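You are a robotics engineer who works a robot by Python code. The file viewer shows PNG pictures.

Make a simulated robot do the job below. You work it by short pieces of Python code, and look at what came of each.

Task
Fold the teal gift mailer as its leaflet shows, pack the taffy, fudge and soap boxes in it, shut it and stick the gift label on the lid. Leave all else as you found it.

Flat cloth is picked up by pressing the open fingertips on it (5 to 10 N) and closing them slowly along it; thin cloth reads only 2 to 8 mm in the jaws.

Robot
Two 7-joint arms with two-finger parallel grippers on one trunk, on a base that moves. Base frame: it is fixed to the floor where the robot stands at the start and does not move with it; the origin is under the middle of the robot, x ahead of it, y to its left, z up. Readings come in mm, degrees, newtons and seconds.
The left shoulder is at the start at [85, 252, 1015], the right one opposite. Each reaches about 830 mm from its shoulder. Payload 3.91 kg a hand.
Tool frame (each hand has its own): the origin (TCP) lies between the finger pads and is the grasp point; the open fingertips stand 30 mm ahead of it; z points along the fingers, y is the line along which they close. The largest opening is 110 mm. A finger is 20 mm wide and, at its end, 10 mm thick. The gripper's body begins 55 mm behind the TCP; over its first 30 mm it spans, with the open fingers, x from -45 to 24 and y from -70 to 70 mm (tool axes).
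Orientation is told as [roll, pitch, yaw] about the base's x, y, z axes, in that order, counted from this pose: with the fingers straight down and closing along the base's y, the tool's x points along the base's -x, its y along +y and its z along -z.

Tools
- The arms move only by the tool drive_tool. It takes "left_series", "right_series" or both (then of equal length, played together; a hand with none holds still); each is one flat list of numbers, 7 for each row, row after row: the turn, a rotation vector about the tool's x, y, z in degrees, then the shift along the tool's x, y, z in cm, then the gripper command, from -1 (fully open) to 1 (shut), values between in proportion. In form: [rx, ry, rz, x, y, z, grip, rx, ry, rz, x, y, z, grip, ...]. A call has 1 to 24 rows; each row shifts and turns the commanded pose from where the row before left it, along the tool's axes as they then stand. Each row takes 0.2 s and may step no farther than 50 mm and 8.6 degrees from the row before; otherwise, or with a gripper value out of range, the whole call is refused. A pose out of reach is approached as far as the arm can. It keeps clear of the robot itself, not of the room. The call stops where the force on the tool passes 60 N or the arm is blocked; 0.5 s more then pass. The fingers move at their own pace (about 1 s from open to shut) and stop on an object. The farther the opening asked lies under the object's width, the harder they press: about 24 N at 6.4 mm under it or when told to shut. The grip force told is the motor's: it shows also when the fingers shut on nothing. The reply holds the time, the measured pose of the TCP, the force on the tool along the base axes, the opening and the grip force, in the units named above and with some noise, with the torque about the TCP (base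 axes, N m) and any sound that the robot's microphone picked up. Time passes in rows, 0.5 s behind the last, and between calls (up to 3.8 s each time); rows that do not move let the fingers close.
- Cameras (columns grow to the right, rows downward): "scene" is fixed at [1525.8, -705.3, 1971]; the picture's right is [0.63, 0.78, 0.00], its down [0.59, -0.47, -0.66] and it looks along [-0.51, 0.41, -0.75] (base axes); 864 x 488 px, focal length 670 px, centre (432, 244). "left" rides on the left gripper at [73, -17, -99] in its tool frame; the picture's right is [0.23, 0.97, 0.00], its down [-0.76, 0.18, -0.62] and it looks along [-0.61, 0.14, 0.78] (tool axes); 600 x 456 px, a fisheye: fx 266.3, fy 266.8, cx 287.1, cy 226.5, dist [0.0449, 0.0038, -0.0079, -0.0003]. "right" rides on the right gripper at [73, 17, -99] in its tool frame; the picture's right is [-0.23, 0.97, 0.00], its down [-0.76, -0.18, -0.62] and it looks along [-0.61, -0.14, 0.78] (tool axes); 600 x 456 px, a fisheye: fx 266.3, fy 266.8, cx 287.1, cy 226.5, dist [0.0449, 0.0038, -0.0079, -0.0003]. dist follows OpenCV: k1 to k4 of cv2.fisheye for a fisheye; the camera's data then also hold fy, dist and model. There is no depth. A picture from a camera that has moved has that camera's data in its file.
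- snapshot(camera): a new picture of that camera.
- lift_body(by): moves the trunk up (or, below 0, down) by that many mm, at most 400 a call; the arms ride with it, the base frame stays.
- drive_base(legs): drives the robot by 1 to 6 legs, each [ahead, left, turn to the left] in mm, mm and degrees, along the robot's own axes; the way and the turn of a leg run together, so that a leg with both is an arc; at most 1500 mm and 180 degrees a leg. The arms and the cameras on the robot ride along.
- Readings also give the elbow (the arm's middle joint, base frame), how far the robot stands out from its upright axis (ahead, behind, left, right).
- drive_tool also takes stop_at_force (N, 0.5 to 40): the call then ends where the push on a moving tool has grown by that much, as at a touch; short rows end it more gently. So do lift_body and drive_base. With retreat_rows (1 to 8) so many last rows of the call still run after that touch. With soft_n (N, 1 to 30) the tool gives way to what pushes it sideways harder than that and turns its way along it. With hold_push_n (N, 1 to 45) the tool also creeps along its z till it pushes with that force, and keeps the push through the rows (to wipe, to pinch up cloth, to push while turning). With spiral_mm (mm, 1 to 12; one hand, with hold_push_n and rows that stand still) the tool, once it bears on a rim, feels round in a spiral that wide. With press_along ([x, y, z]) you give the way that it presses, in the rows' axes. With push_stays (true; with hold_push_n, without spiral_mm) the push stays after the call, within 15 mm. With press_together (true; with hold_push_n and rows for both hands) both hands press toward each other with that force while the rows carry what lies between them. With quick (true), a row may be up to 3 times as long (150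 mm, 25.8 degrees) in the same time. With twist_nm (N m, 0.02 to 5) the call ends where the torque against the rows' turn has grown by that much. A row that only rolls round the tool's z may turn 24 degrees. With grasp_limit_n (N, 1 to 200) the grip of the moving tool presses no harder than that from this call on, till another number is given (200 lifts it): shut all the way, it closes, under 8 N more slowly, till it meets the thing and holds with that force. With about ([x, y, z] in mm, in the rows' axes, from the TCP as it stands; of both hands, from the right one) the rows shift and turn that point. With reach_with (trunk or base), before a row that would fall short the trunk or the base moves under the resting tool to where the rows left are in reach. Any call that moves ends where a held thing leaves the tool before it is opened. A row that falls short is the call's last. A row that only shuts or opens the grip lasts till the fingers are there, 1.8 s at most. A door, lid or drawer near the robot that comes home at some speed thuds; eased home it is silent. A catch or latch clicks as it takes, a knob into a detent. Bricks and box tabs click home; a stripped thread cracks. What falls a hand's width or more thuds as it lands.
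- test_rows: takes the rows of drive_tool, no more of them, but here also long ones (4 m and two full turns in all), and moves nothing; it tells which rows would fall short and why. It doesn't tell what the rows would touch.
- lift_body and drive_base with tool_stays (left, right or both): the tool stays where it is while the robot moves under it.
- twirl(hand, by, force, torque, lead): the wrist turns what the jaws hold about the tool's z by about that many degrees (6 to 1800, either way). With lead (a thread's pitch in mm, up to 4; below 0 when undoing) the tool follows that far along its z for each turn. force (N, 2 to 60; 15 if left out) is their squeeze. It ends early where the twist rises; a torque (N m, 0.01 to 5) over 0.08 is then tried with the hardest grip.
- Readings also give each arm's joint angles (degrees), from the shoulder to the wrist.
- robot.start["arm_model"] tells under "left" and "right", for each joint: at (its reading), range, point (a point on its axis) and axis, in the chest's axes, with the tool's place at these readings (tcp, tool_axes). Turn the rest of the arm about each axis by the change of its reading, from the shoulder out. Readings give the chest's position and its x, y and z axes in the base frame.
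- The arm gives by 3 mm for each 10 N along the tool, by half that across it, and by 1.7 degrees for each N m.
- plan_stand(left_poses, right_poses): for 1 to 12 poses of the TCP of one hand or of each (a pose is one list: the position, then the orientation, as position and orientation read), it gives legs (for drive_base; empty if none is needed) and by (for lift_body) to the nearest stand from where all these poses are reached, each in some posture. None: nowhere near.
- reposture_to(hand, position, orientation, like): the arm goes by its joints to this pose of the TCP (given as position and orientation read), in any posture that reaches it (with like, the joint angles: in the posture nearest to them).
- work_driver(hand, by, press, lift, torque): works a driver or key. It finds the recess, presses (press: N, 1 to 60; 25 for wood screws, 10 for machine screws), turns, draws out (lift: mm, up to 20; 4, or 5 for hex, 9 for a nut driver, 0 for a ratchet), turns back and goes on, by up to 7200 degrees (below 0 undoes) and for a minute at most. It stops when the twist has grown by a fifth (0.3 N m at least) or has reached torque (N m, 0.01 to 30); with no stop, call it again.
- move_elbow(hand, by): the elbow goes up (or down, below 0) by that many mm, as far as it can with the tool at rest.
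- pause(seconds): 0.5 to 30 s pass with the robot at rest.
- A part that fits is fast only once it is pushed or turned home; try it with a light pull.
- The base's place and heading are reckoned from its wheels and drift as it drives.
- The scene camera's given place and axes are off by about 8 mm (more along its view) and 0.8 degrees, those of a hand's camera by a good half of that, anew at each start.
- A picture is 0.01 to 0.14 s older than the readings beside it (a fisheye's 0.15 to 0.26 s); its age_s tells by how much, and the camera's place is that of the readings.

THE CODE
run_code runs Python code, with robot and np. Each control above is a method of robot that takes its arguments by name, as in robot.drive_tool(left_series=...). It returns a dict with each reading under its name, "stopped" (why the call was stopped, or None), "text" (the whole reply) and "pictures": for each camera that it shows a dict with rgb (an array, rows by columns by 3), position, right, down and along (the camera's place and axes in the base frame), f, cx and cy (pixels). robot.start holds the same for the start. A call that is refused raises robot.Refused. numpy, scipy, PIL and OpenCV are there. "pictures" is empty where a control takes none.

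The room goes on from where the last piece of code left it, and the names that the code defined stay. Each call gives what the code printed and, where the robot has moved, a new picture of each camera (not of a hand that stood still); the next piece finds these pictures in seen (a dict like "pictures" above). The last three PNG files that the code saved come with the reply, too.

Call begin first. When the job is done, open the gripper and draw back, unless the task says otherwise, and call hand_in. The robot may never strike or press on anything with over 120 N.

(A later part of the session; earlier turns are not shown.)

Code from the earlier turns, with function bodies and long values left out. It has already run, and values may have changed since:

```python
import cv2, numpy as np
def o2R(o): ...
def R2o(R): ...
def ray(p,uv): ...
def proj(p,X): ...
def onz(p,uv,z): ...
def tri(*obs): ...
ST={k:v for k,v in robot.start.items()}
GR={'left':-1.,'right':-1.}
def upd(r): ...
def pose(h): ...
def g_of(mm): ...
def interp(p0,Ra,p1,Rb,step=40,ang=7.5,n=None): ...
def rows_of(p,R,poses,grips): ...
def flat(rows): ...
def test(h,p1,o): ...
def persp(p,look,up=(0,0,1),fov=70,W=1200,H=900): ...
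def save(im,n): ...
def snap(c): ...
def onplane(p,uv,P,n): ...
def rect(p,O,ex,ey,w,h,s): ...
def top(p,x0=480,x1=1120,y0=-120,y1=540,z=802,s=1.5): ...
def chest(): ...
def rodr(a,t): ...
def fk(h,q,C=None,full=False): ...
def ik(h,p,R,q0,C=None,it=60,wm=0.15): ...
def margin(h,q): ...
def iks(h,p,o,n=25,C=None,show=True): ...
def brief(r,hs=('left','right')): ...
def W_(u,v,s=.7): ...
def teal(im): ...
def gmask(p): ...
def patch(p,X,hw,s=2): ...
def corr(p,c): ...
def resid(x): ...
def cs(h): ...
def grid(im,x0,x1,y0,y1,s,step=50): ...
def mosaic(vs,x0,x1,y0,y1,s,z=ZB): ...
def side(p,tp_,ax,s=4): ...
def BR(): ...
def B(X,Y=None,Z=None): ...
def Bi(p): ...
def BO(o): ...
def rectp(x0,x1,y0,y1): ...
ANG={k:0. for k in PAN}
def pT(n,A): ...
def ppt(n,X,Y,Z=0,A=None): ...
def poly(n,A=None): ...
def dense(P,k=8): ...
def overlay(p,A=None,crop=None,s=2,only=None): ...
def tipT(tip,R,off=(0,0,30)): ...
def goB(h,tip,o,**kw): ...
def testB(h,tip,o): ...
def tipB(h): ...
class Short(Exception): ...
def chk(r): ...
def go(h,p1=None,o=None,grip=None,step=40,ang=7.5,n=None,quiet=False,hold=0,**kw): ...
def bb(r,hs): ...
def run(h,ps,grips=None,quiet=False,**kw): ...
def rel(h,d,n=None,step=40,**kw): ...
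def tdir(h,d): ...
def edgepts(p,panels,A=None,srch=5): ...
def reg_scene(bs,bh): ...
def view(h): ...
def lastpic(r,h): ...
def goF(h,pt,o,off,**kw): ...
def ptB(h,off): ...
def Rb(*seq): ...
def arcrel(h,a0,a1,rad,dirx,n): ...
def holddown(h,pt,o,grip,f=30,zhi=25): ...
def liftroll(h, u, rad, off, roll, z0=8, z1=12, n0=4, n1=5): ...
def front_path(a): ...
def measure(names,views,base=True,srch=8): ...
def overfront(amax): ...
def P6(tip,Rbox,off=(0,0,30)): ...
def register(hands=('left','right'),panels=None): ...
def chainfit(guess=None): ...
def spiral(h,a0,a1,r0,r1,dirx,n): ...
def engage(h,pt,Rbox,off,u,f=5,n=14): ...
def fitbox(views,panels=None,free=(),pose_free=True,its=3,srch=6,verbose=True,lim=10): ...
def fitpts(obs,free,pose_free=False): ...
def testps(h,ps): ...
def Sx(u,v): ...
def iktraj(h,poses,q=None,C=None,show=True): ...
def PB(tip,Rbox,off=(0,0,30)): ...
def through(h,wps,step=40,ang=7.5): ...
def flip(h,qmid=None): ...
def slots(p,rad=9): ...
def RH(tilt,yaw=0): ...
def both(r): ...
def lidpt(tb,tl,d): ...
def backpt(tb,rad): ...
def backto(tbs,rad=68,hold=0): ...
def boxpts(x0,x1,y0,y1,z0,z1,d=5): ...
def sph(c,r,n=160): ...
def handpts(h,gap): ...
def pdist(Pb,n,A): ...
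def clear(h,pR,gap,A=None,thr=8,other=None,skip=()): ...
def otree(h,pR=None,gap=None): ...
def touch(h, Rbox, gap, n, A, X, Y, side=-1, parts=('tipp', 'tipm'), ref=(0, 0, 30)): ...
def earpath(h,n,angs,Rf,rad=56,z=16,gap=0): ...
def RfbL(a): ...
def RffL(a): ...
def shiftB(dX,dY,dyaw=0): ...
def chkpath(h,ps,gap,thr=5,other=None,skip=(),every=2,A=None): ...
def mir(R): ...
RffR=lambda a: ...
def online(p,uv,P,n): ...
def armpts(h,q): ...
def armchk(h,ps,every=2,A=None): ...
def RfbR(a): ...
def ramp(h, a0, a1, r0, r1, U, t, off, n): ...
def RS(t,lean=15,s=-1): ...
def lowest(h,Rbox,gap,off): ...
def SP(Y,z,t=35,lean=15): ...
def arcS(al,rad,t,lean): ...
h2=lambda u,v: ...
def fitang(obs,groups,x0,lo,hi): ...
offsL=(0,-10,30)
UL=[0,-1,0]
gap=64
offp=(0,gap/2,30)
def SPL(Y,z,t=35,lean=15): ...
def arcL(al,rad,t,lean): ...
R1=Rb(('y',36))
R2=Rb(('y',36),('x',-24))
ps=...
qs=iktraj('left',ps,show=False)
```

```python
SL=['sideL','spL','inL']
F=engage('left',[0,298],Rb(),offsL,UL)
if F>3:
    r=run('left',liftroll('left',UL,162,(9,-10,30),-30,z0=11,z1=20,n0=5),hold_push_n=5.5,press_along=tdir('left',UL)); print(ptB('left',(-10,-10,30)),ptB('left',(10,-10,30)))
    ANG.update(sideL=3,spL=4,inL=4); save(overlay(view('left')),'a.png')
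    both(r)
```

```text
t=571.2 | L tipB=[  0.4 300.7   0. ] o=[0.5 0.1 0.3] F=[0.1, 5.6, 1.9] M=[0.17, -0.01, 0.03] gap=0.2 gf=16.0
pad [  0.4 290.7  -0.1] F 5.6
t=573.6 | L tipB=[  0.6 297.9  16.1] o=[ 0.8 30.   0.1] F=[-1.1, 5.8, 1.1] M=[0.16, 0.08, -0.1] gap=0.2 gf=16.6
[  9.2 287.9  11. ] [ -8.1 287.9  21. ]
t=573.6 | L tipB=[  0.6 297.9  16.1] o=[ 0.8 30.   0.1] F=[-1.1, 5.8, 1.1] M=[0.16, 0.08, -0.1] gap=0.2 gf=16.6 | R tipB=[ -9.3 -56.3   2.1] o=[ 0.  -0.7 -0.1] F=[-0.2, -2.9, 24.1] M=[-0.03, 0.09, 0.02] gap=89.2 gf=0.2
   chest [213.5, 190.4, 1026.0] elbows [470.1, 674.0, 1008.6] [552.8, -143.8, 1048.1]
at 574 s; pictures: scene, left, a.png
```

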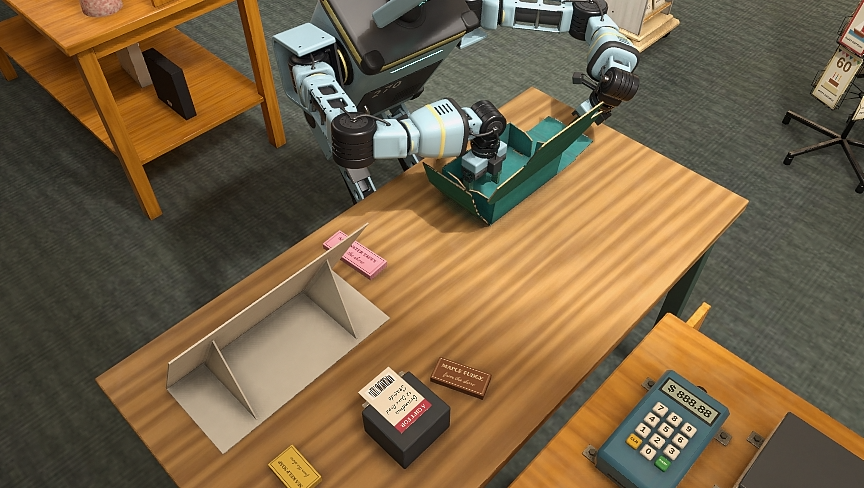

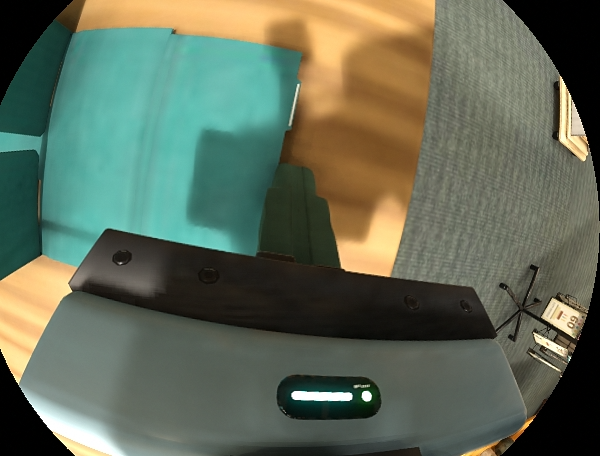

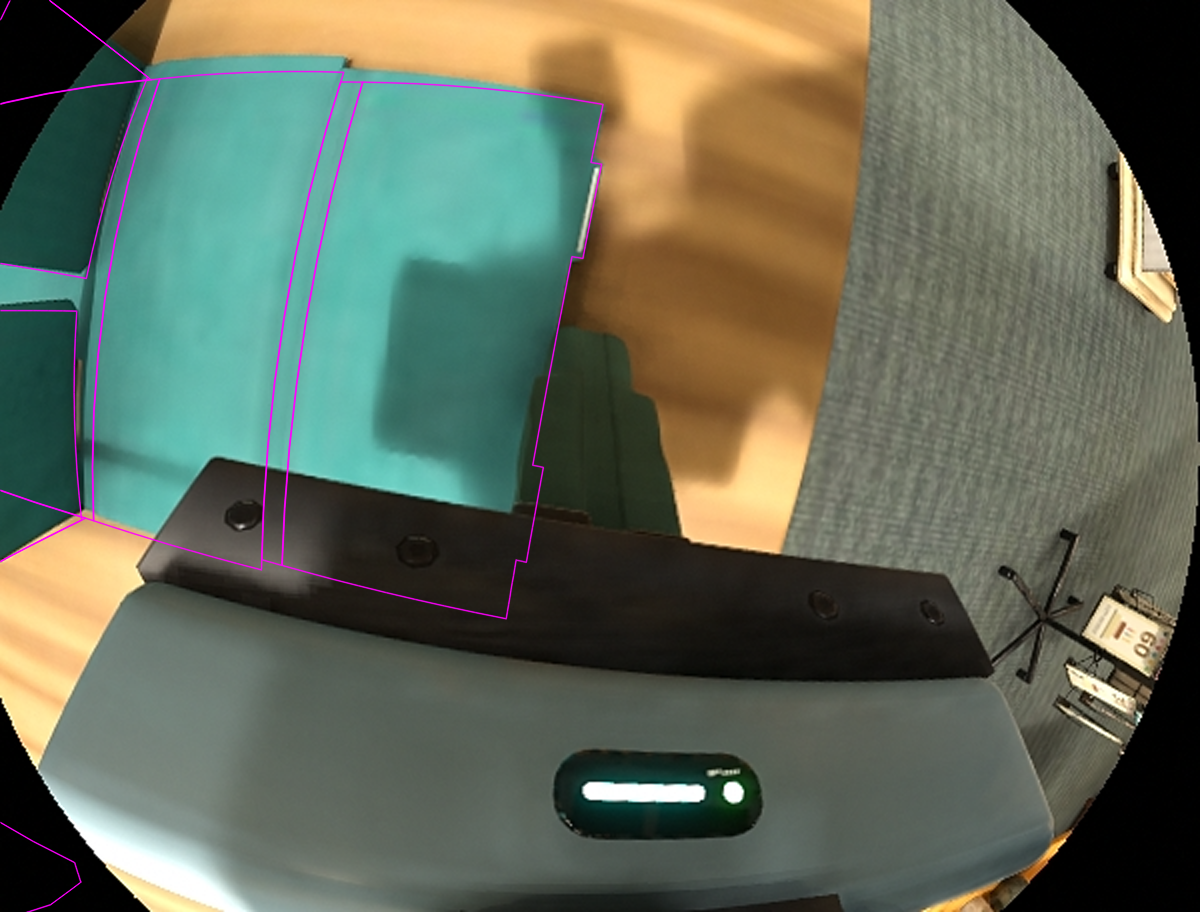

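```python
ps=ramp('left',6,15,162,160,UL,24,(-8,-10,24),8); print(ps[-1][1][:,2],armchk('left',ps))
r=run('left',ps); print(ptB('left',(-10,-10,30)))
ANG.update(sideL=9,spL=6,inL=6); save(overlay(view('left')),'a.png')
if np.linalg.norm(r['left_contact_force'])>1:
    r=run('left',spiral('left',15,30,157,155.5,UL,10)); print(ptB('left',(-10,-10,30)))
    ANG.update(sideL=18,spL=12,inL=12); save(overlay(view('left')),'b.png')
```

```text
[-0.5 -0.4 -0.8] {'stand': 732, 'table': 133, 'box': 60, 'margin': 8}
t=575.8 | L tipB=[ -0.4 293.   35.9] o=[-26.7  27.2 -13.3] F=[-1.3, 6.4, 0.7] M=[0.11, 0.02, -0.06] gap=0.2 gf=16.9
[  8.2 281.8  35.3]
t=578.1 | L tipB=[ -0.8 273.9  73.5] o=[-26.9  27.1 -13.4] F=[-1.1, 2.7, 0.7] M=[0.08, 0.0, -0.08] gap=0.2 gf=17.0
[  7.7 262.7  73. ]
at 578 s; pictures: scene, left, a.png, b.png
```

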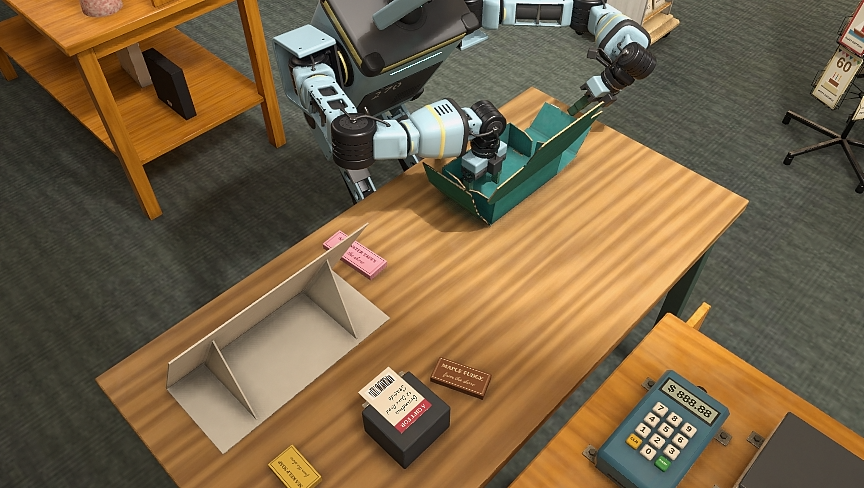

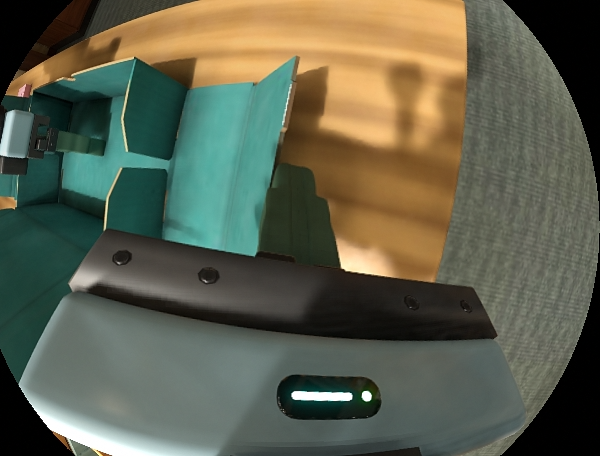

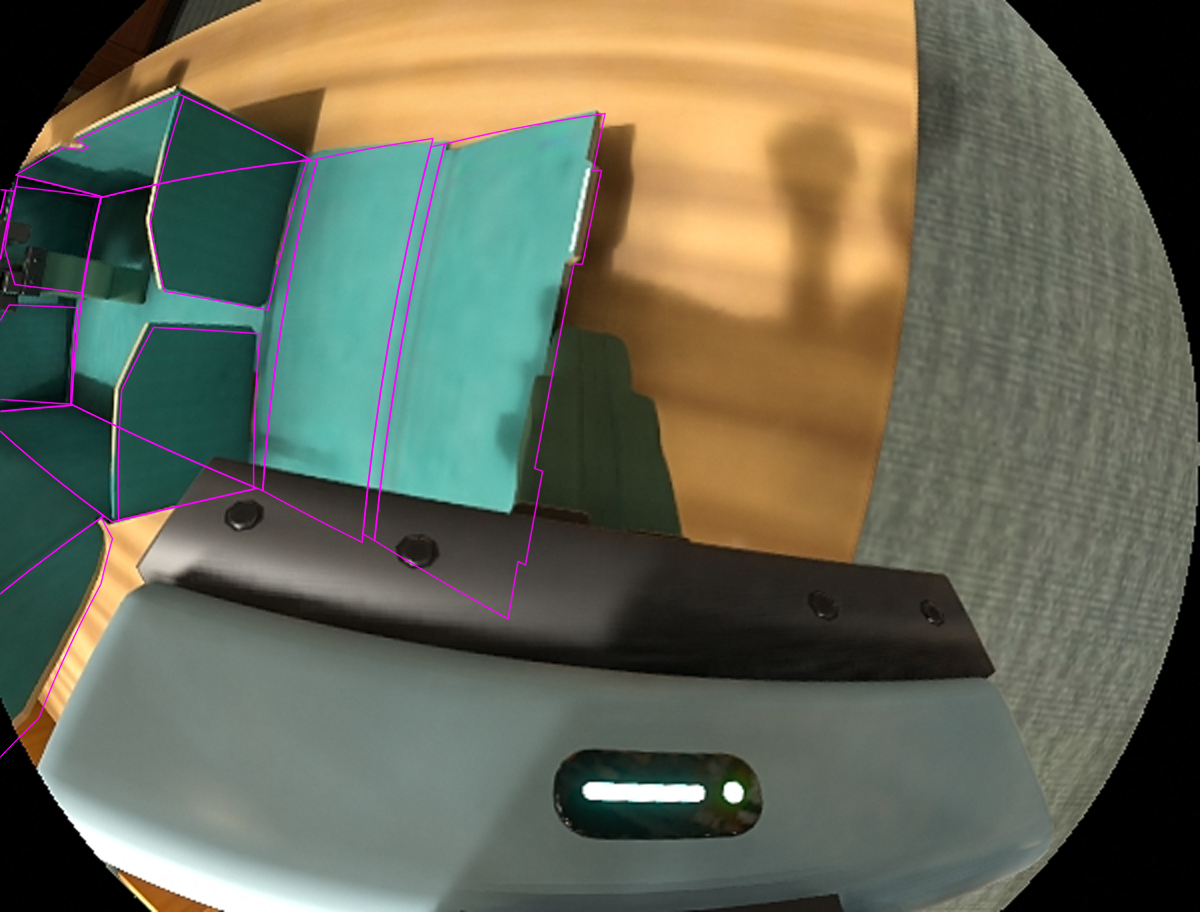

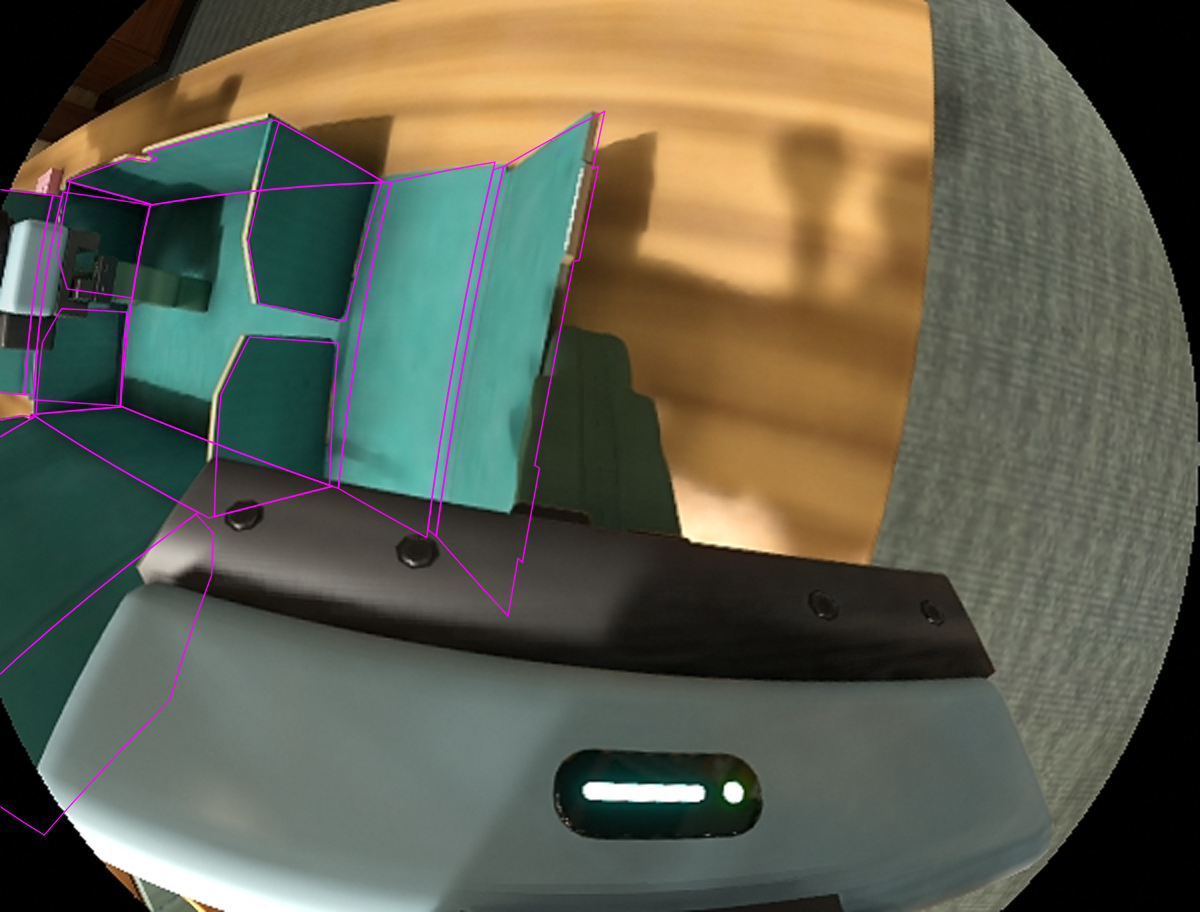

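```python
cL=(-10,-10,30)
Rc=BR().T@pose('left')[1]
def CP(Y,z,R=None,X=8): return PB([X,Y,z],Rc if R is None else R,cL)
r=run('left',through('left',[CP(247,80),CP(236,83),CP(226,82)],step=3)); print(ptB('left',cL))
ANG.update(sideL=14,spL=30,inL=30); p=view('left'); save(overlay(p),'a.png')
```

```text
t=581.2 | L tipB=[  0.9 237.7  84.2] o=[-27.1  27.  -13.4] F=[-0.3, 2.8, 1.8] M=[0.03, 0.01, 0.0] gap=0.2 gf=16.1
[  9.5 226.5  83.7]
at 581 s; pictures: scene, left, a.png
```

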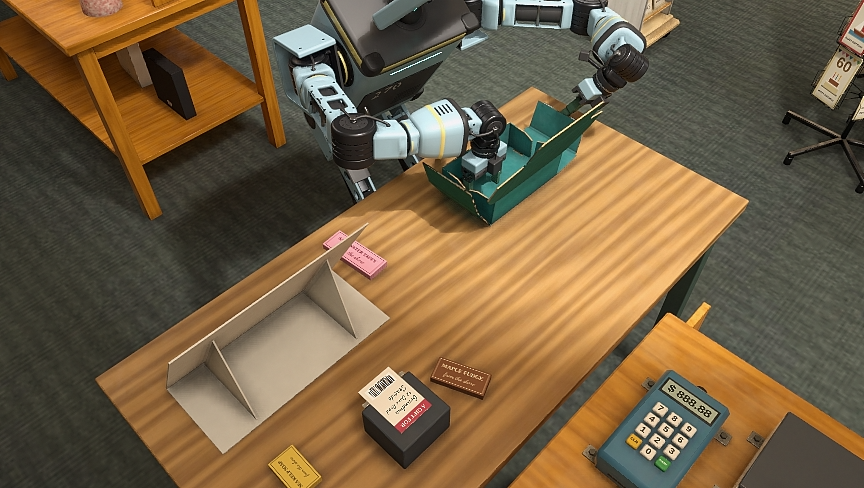

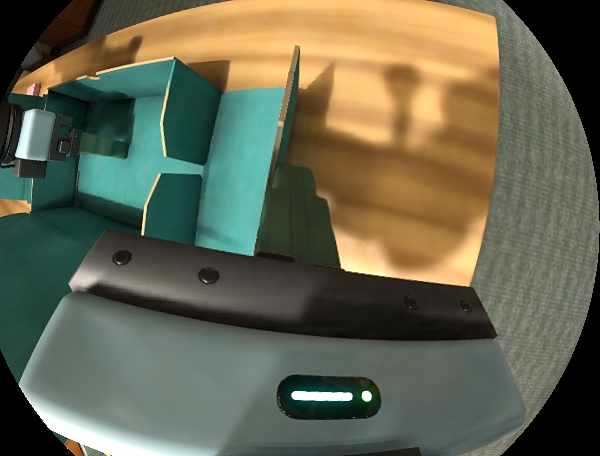

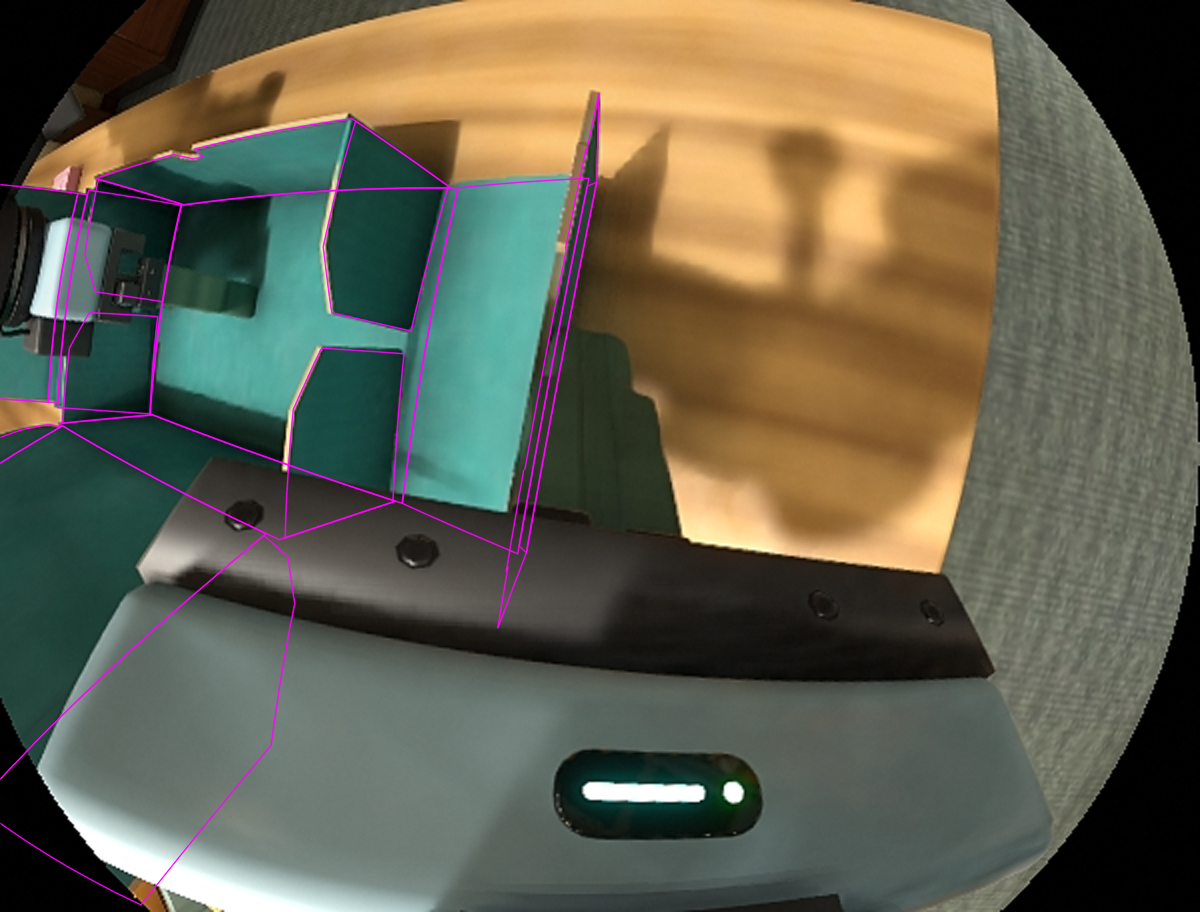

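```python
def CA(al,rad,t,lean): return CP(130.5+rad*np.cos(np.radians(al)),1.5+rad*np.sin(np.radians(al)),RS(t,lean,1))
r=run('left',through('left',[CP(219,60,RS(24,-22,1)),CP(215,47,RS(24,-15,1))],step=3)); print(ptB('left',cL))
ANG.update(sideL=8,spL=36,inL=36); save(overlay(view('left')),'a.png')
w=[CA(a,np.interp(a,[28,40,100],[96,101,102]),np.interp(a,[30,100],[24,5]),np.interp(a,[30,70],[-15,-8])) for a in np.arange(31,72,3)]
print(armchk('left',w))
r=run('left',w); print(ptB('left',cL))
ANG.update(sideL=58,spL=25,inL=25); save(overlay(view('left')),'b.png'); both(r)
```

```text
t=584.5 | L tipB=[ -1.9 225.6  43.8] o=[-24.6  13.5  -6. ] F=[1.5, 2.4, 1.4] M=[0.01, 0.0, 0.02] gap=0.2 gf=16.7
[  7.8 215.5  45.5]
{'stand': 653, 'table': 133, 'box': 94, 'margin': 22}
t=587.7 | L tipB=[ -3.3 172.6  97.1] o=[-13.5   8.2  -1.8] F=[-0.7, 1.8, 1.1] M=[0.02, 0.0, -0.01] gap=0.2 gf=16.9
[  6.6 162.5  98. ]
t=587.7 | L tipB=[ -3.3 172.6  97.1] o=[-13.5   8.2  -1.8] F=[-0.7, 1.8, 1.1] M=[0.02, 0.0, -0.01] gap=0.2 gf=16.9 | R tipB=[ -9.4 -56.3   2.1] o=[ 0.  -0.6 -0.1] F=[-0.9, -3.3, 25.7] M=[-0.08, 0.16, 0.02] gap=89.2 gf=0.1
   chest [214.3, 190.5, 1018.8] elbows [473.3, 669.8, 1048.9] [555.3, -148.7, 1044.2]
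at 588 s; pictures: scene, left, a.png, b.png
```

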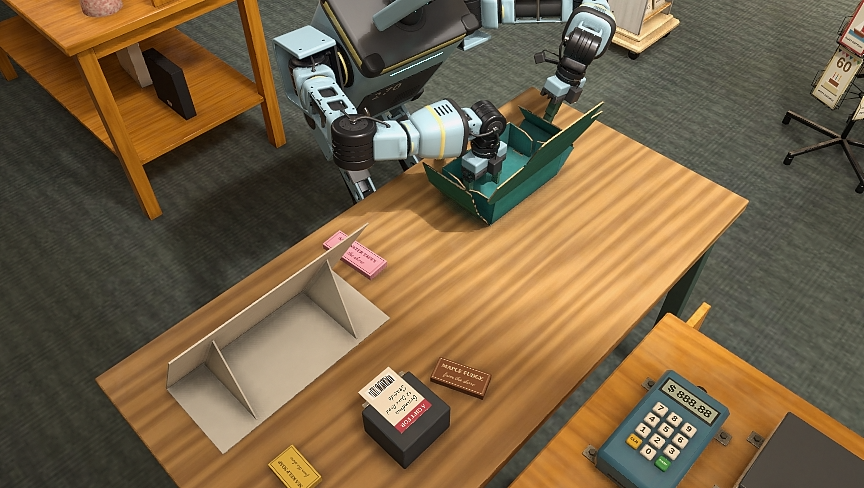

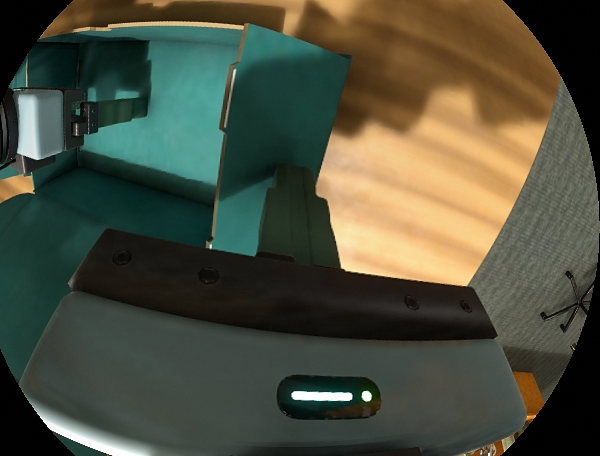

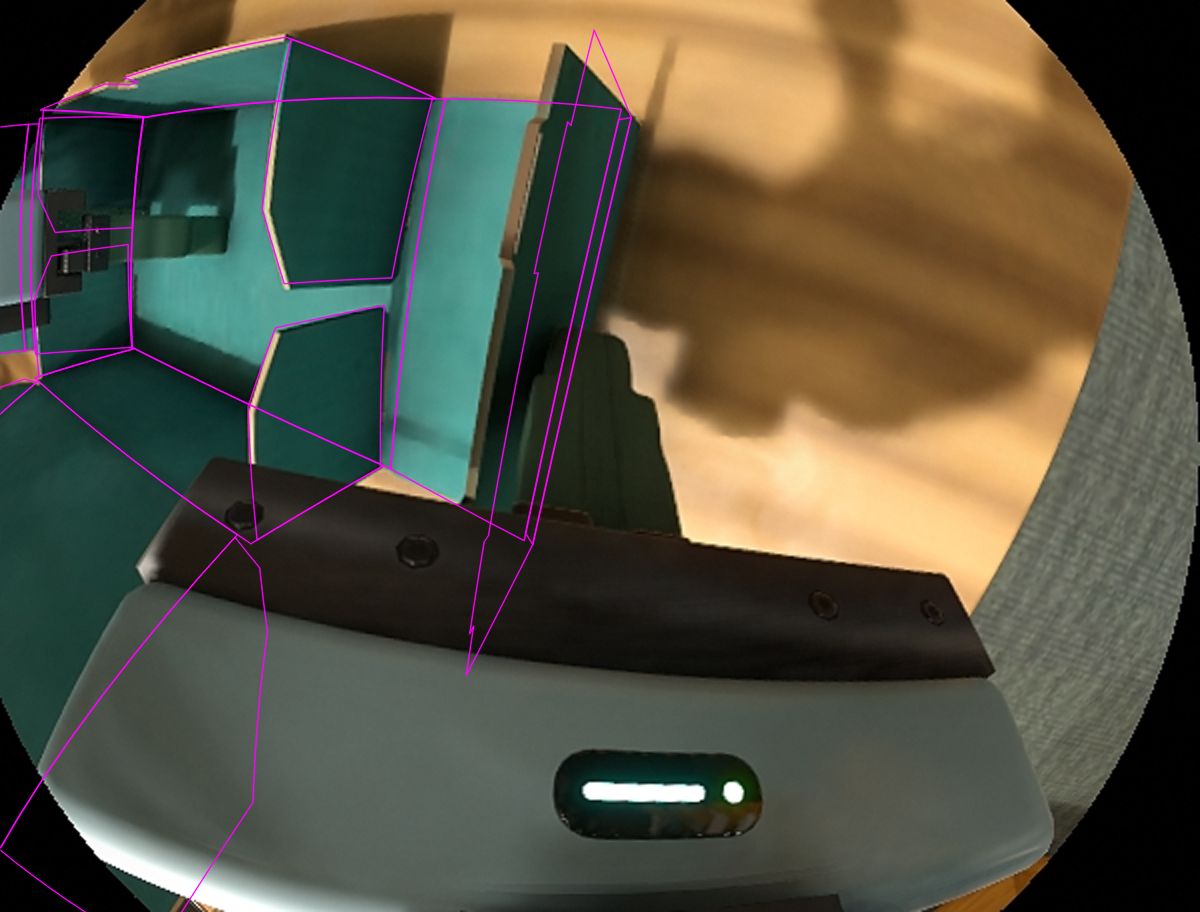

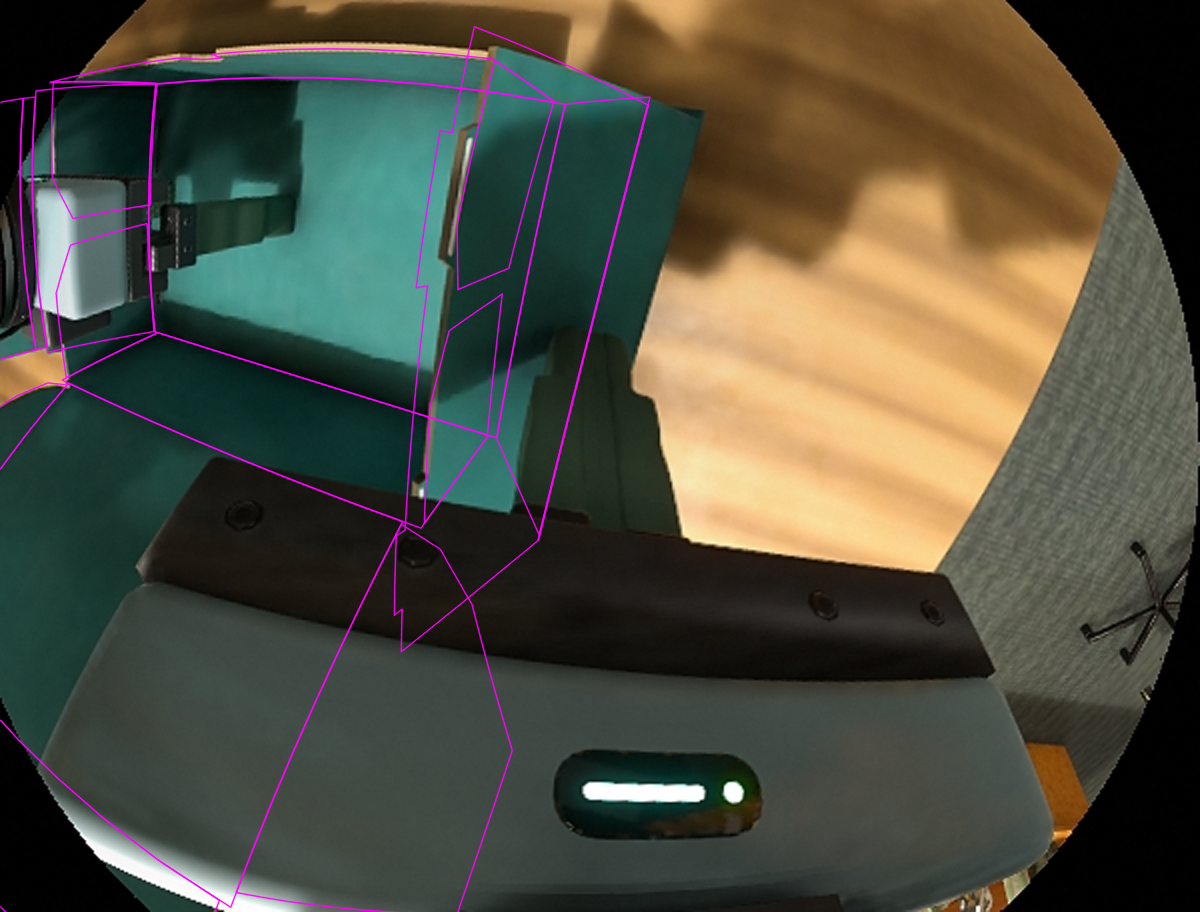

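```python
p=view('left')
fitang([('inL',-76,292.5,p,h2(492,47)),('inL',-57,295.5,p,h2(462,127)),('inL',-29,295.5,p,h2(443,258)),('sideL',-82.2,208,p,h2(703,112))],[['sideL'],['spL','inL']],[50,30],[20,0],[90,70])
print(ppt('sideL',0,208),ppt('inL',0,216),ppt('inL',0,292.5))
print(slots(view('right')))
save(overlay(p),'a.png')
```

```text
fit {'sideL': np.float64(42.4), 'spL': np.float64(42.0)} res [[-0.1, 3.7], [0.1, 5.0], [-0.9, 1.8], [-1.0, 2.4]]
[  0.  187.7  53. ] [  0.  188.5  61. ] [  0.  143.2 122.6]
[]
at 588 s; pictures: a.png
```

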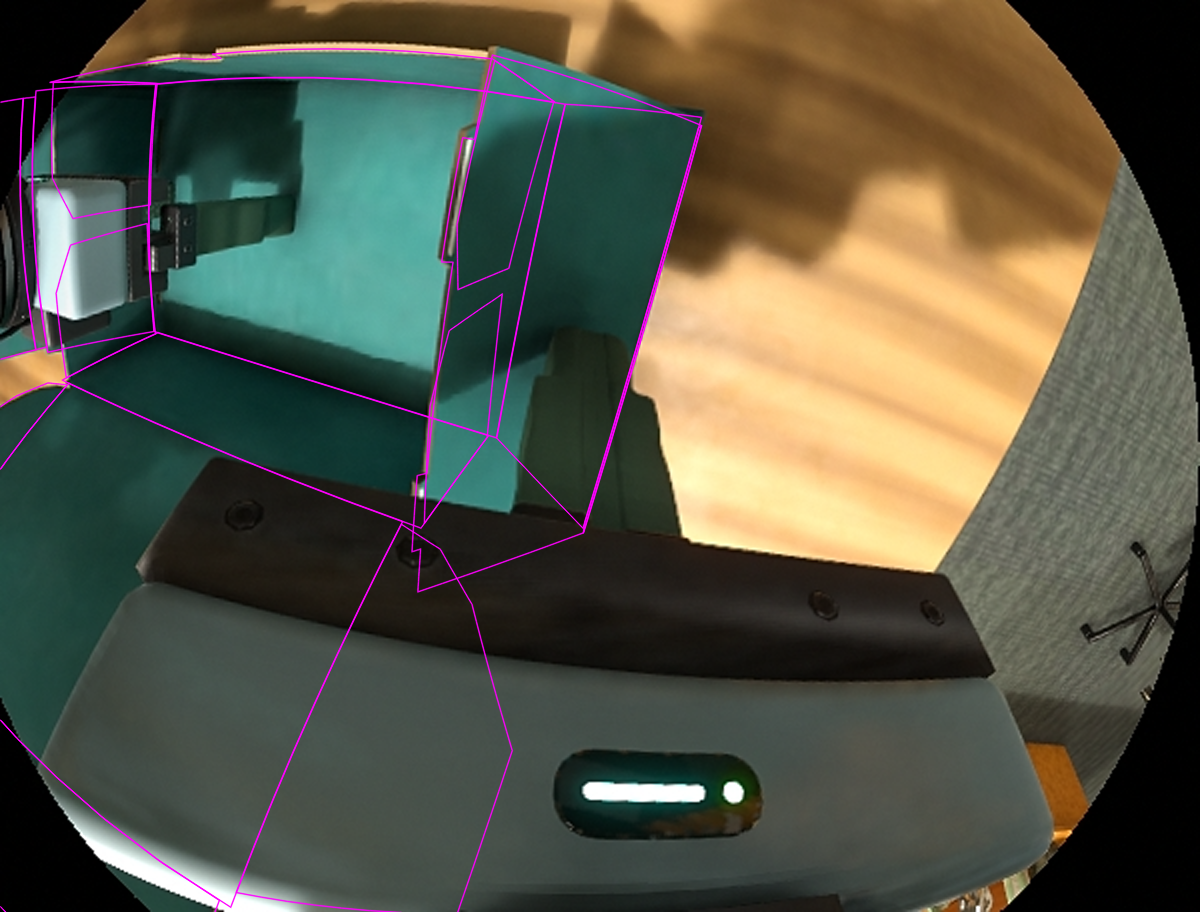

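```python
def PI(Y,z,g,R=None,back=True,s=1,X=0): return PB([X,Y,z],Rb() if R is None else R,(0,-s*(g/2+(10 if back else 0)),30))
def cpt(side,top,d,s='L'):
    A=dict(ANG); A['side'+s]=side; A['sp'+s]=A['in'+s]=top/2
    return ppt('in'+s,0,(216+d)*(1 if s=='L' else -1),-1.35,A)[1:]
print(cpt(42.4,84,45),ptB('left',(0,-10,30)),ptB('left',cL))
n=10; gs=np.linspace(0,64,n+1)[1:]
ps=[PI(162.6,98,g,RS(13.5*(1-k/n*.4),-8*(1-k/n),1),X=-3*(1-k/n)) for k,g in zip(range(1,n+1),gs)]
G=[g_of(g) for g in gs]
arc=[PI(*cpt(42.4+(92-42.4)*u,84+6*u,45),64,RS(8*max(0,1-u*1.5),0,1)) for u in np.linspace(0,1,19)[1:]]
print([np.round(cpt(42.4+(92-42.4)*u,84+6*u,45)).tolist() for u in (0,.25,.5,.75,1)])
print(armchk('left',ps+arc),chkpath('left',arc,64,other=otree('right'),skip=SL),testps('left',ps+arc))
r=run('left',ps+ps[-1:],G+G[-1:])
r=run('left',arc); print(ptB('left',(0,-42,30)))
ANG.update(sideL=88,spL=46,inL=46); save(overlay(view('left')),'a.png'); save(overlay(view('right')),'b.png')
```

```text
[162.9  98. ] [ -3.3 162.9  99.4] [  6.6 162.5  98. ]
[[163.0, 98.0], [140.0, 102.0], [118.0, 100.0], [96.0, 94.0], [77.0, 83.0]]
{'stand': 550, 'table': 171, 'box': 102, 'margin': 19} {} every row is in reach
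t=590.4 | L tipB=[  1.2 204.8  91.2] o=[-7.8  0.1 -0.4] F=[-0.6, 1.4, 0.3] M=[-0.01, 0.09, -0.02] gap=63.7 gf=0.1
t=594.4 | L tipB=[ -0.1 118.4  83.7] o=[-0.1 -0.4  0.4] F=[-0.7, 1.9, 2.5] M=[0.0, 0.03, -0.01] gap=63.6 gf=0.1
[ 0.2 76.4 83.8]
at 594 s; pictures: scene, left, a.png, b.png
```

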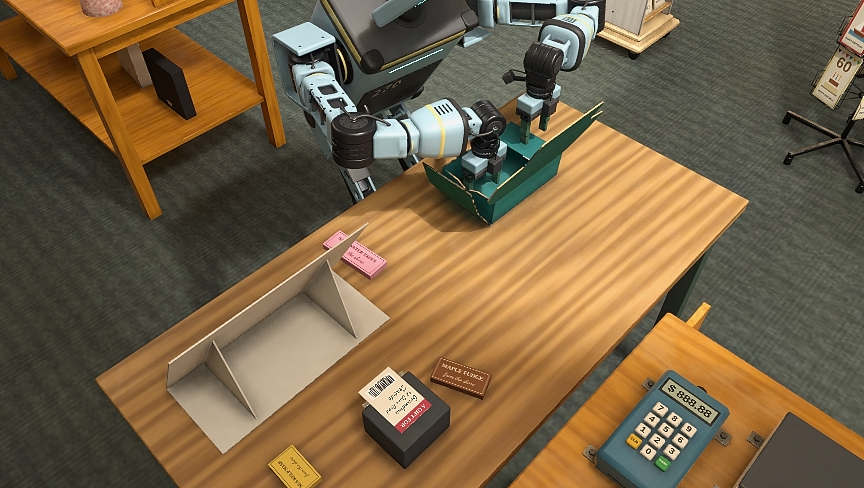

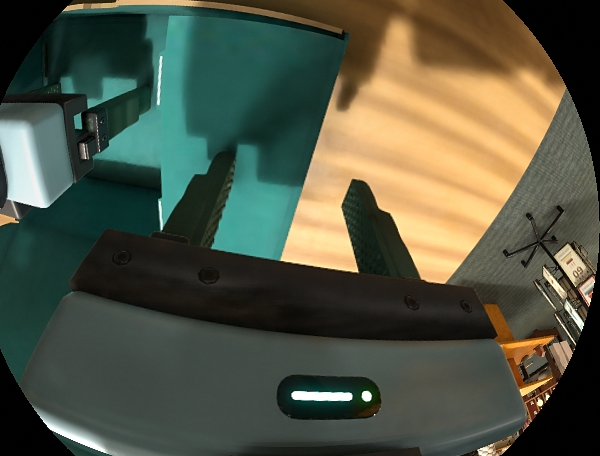

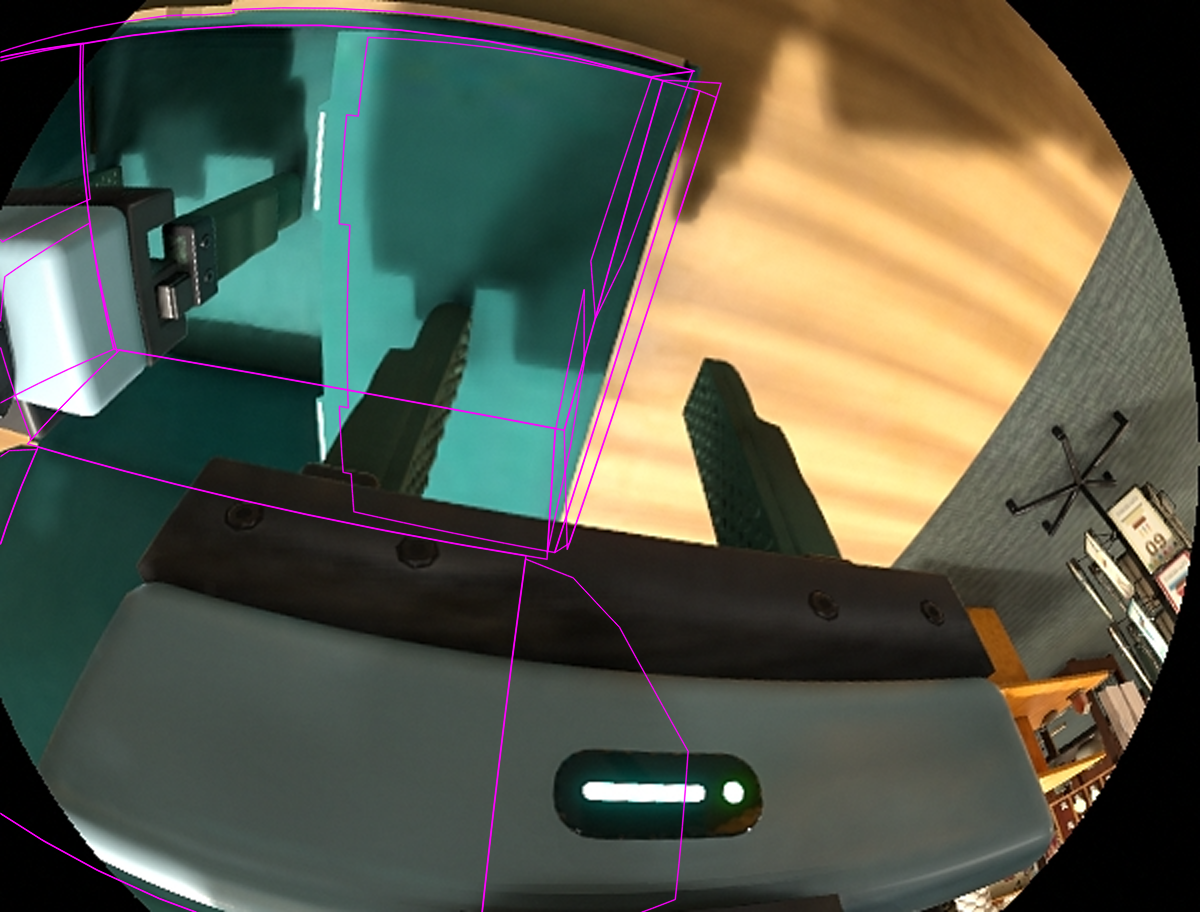

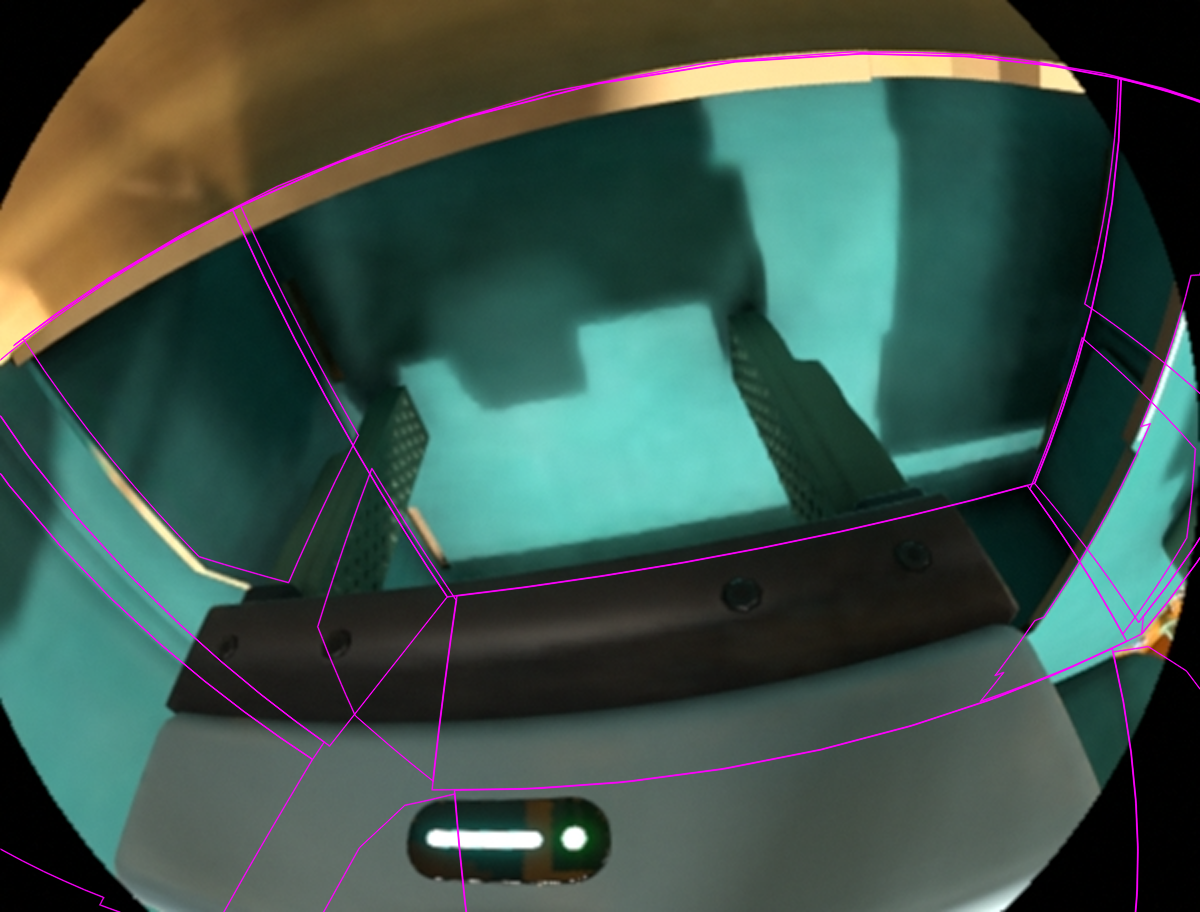

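```python
def padpt(phi,d=50,C=(122.5,80.)):
    f=np.radians(phi); return C[0]+d*np.cos(f)+1.35*np.sin(f), C[1]+d*np.sin(f)-1.35*np.cos(f)
def rollpath(s=1,Yout=135.):
    ps=[];G=[]
    for Y,z in[(82,83.5),(77,83),(72,82)]+[padpt(f) for f in(184,189,194,199)]:
        ps.append(PI(s*Y,z,64,back=False,s=s)); G.append(64)
    fs=np.arange(199,262,.1); Ys=np.array([padpt(f)[0] for f in fs])
    for g in np.arange(60,23,-4):
        Y=max(Yout-g,76.5); f=np.interp(Y,Ys,fs); ps.append(PI(s*Y,padpt(f)[1],g,back=False,s=s)); G.append(g)
    return ps,G
ps,G=rollpath(1)
for (p_,R_),g in zip(ps,G): print(np.round(Bi(p_+R_@[0,-g/2,30])),g,end='; ')
print(chkpath('left',ps,40,other=otree('right'),skip=SL))
r=run('left',ps+ps[-1:],[g_of(g) for g in G+G[-1:]])
ANG.update(sideL=88,spL=84,inL=84); save(overlay(view('left')),'a.png'); save(overlay(view('right')),'b.png')
```

```text
[ 0. 82. 84.] 64; [-0. 77. 83.] 64; [ 0. 72. 82.] 64; [-0. 73. 78.] 64; [-0. 73. 74.] 64; [ 0. 74. 69.] 64; [-0. 75. 65.] 64; [ 0. 76. 60.] 60; [ 0. 79. 55.] 56; [-0. 83. 49.] 52; [-0. 87. 45.] 48; [ 0. 91. 41.] 44; [-0. 95. 38.] 40; [ 0. 99. 36.] 36; [ -0. 103.  34.] 32; [  0. 107.  32.] 28; [ -0. 111.  31.] 24; {('tipp', 'efL'): 3, ('tipp', 'ebL'): 3}
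t=598.0 | L tipB=[  1.2 119.9  34.1] o=[-0.7  0.2 -0.2] F=[1.2, -8.6, 5.7] M=[-0.3, -0.03, 0.04] gap=25.7 gf=3.4
at 598 s; pictures: scene, left, a.png, b.png
```

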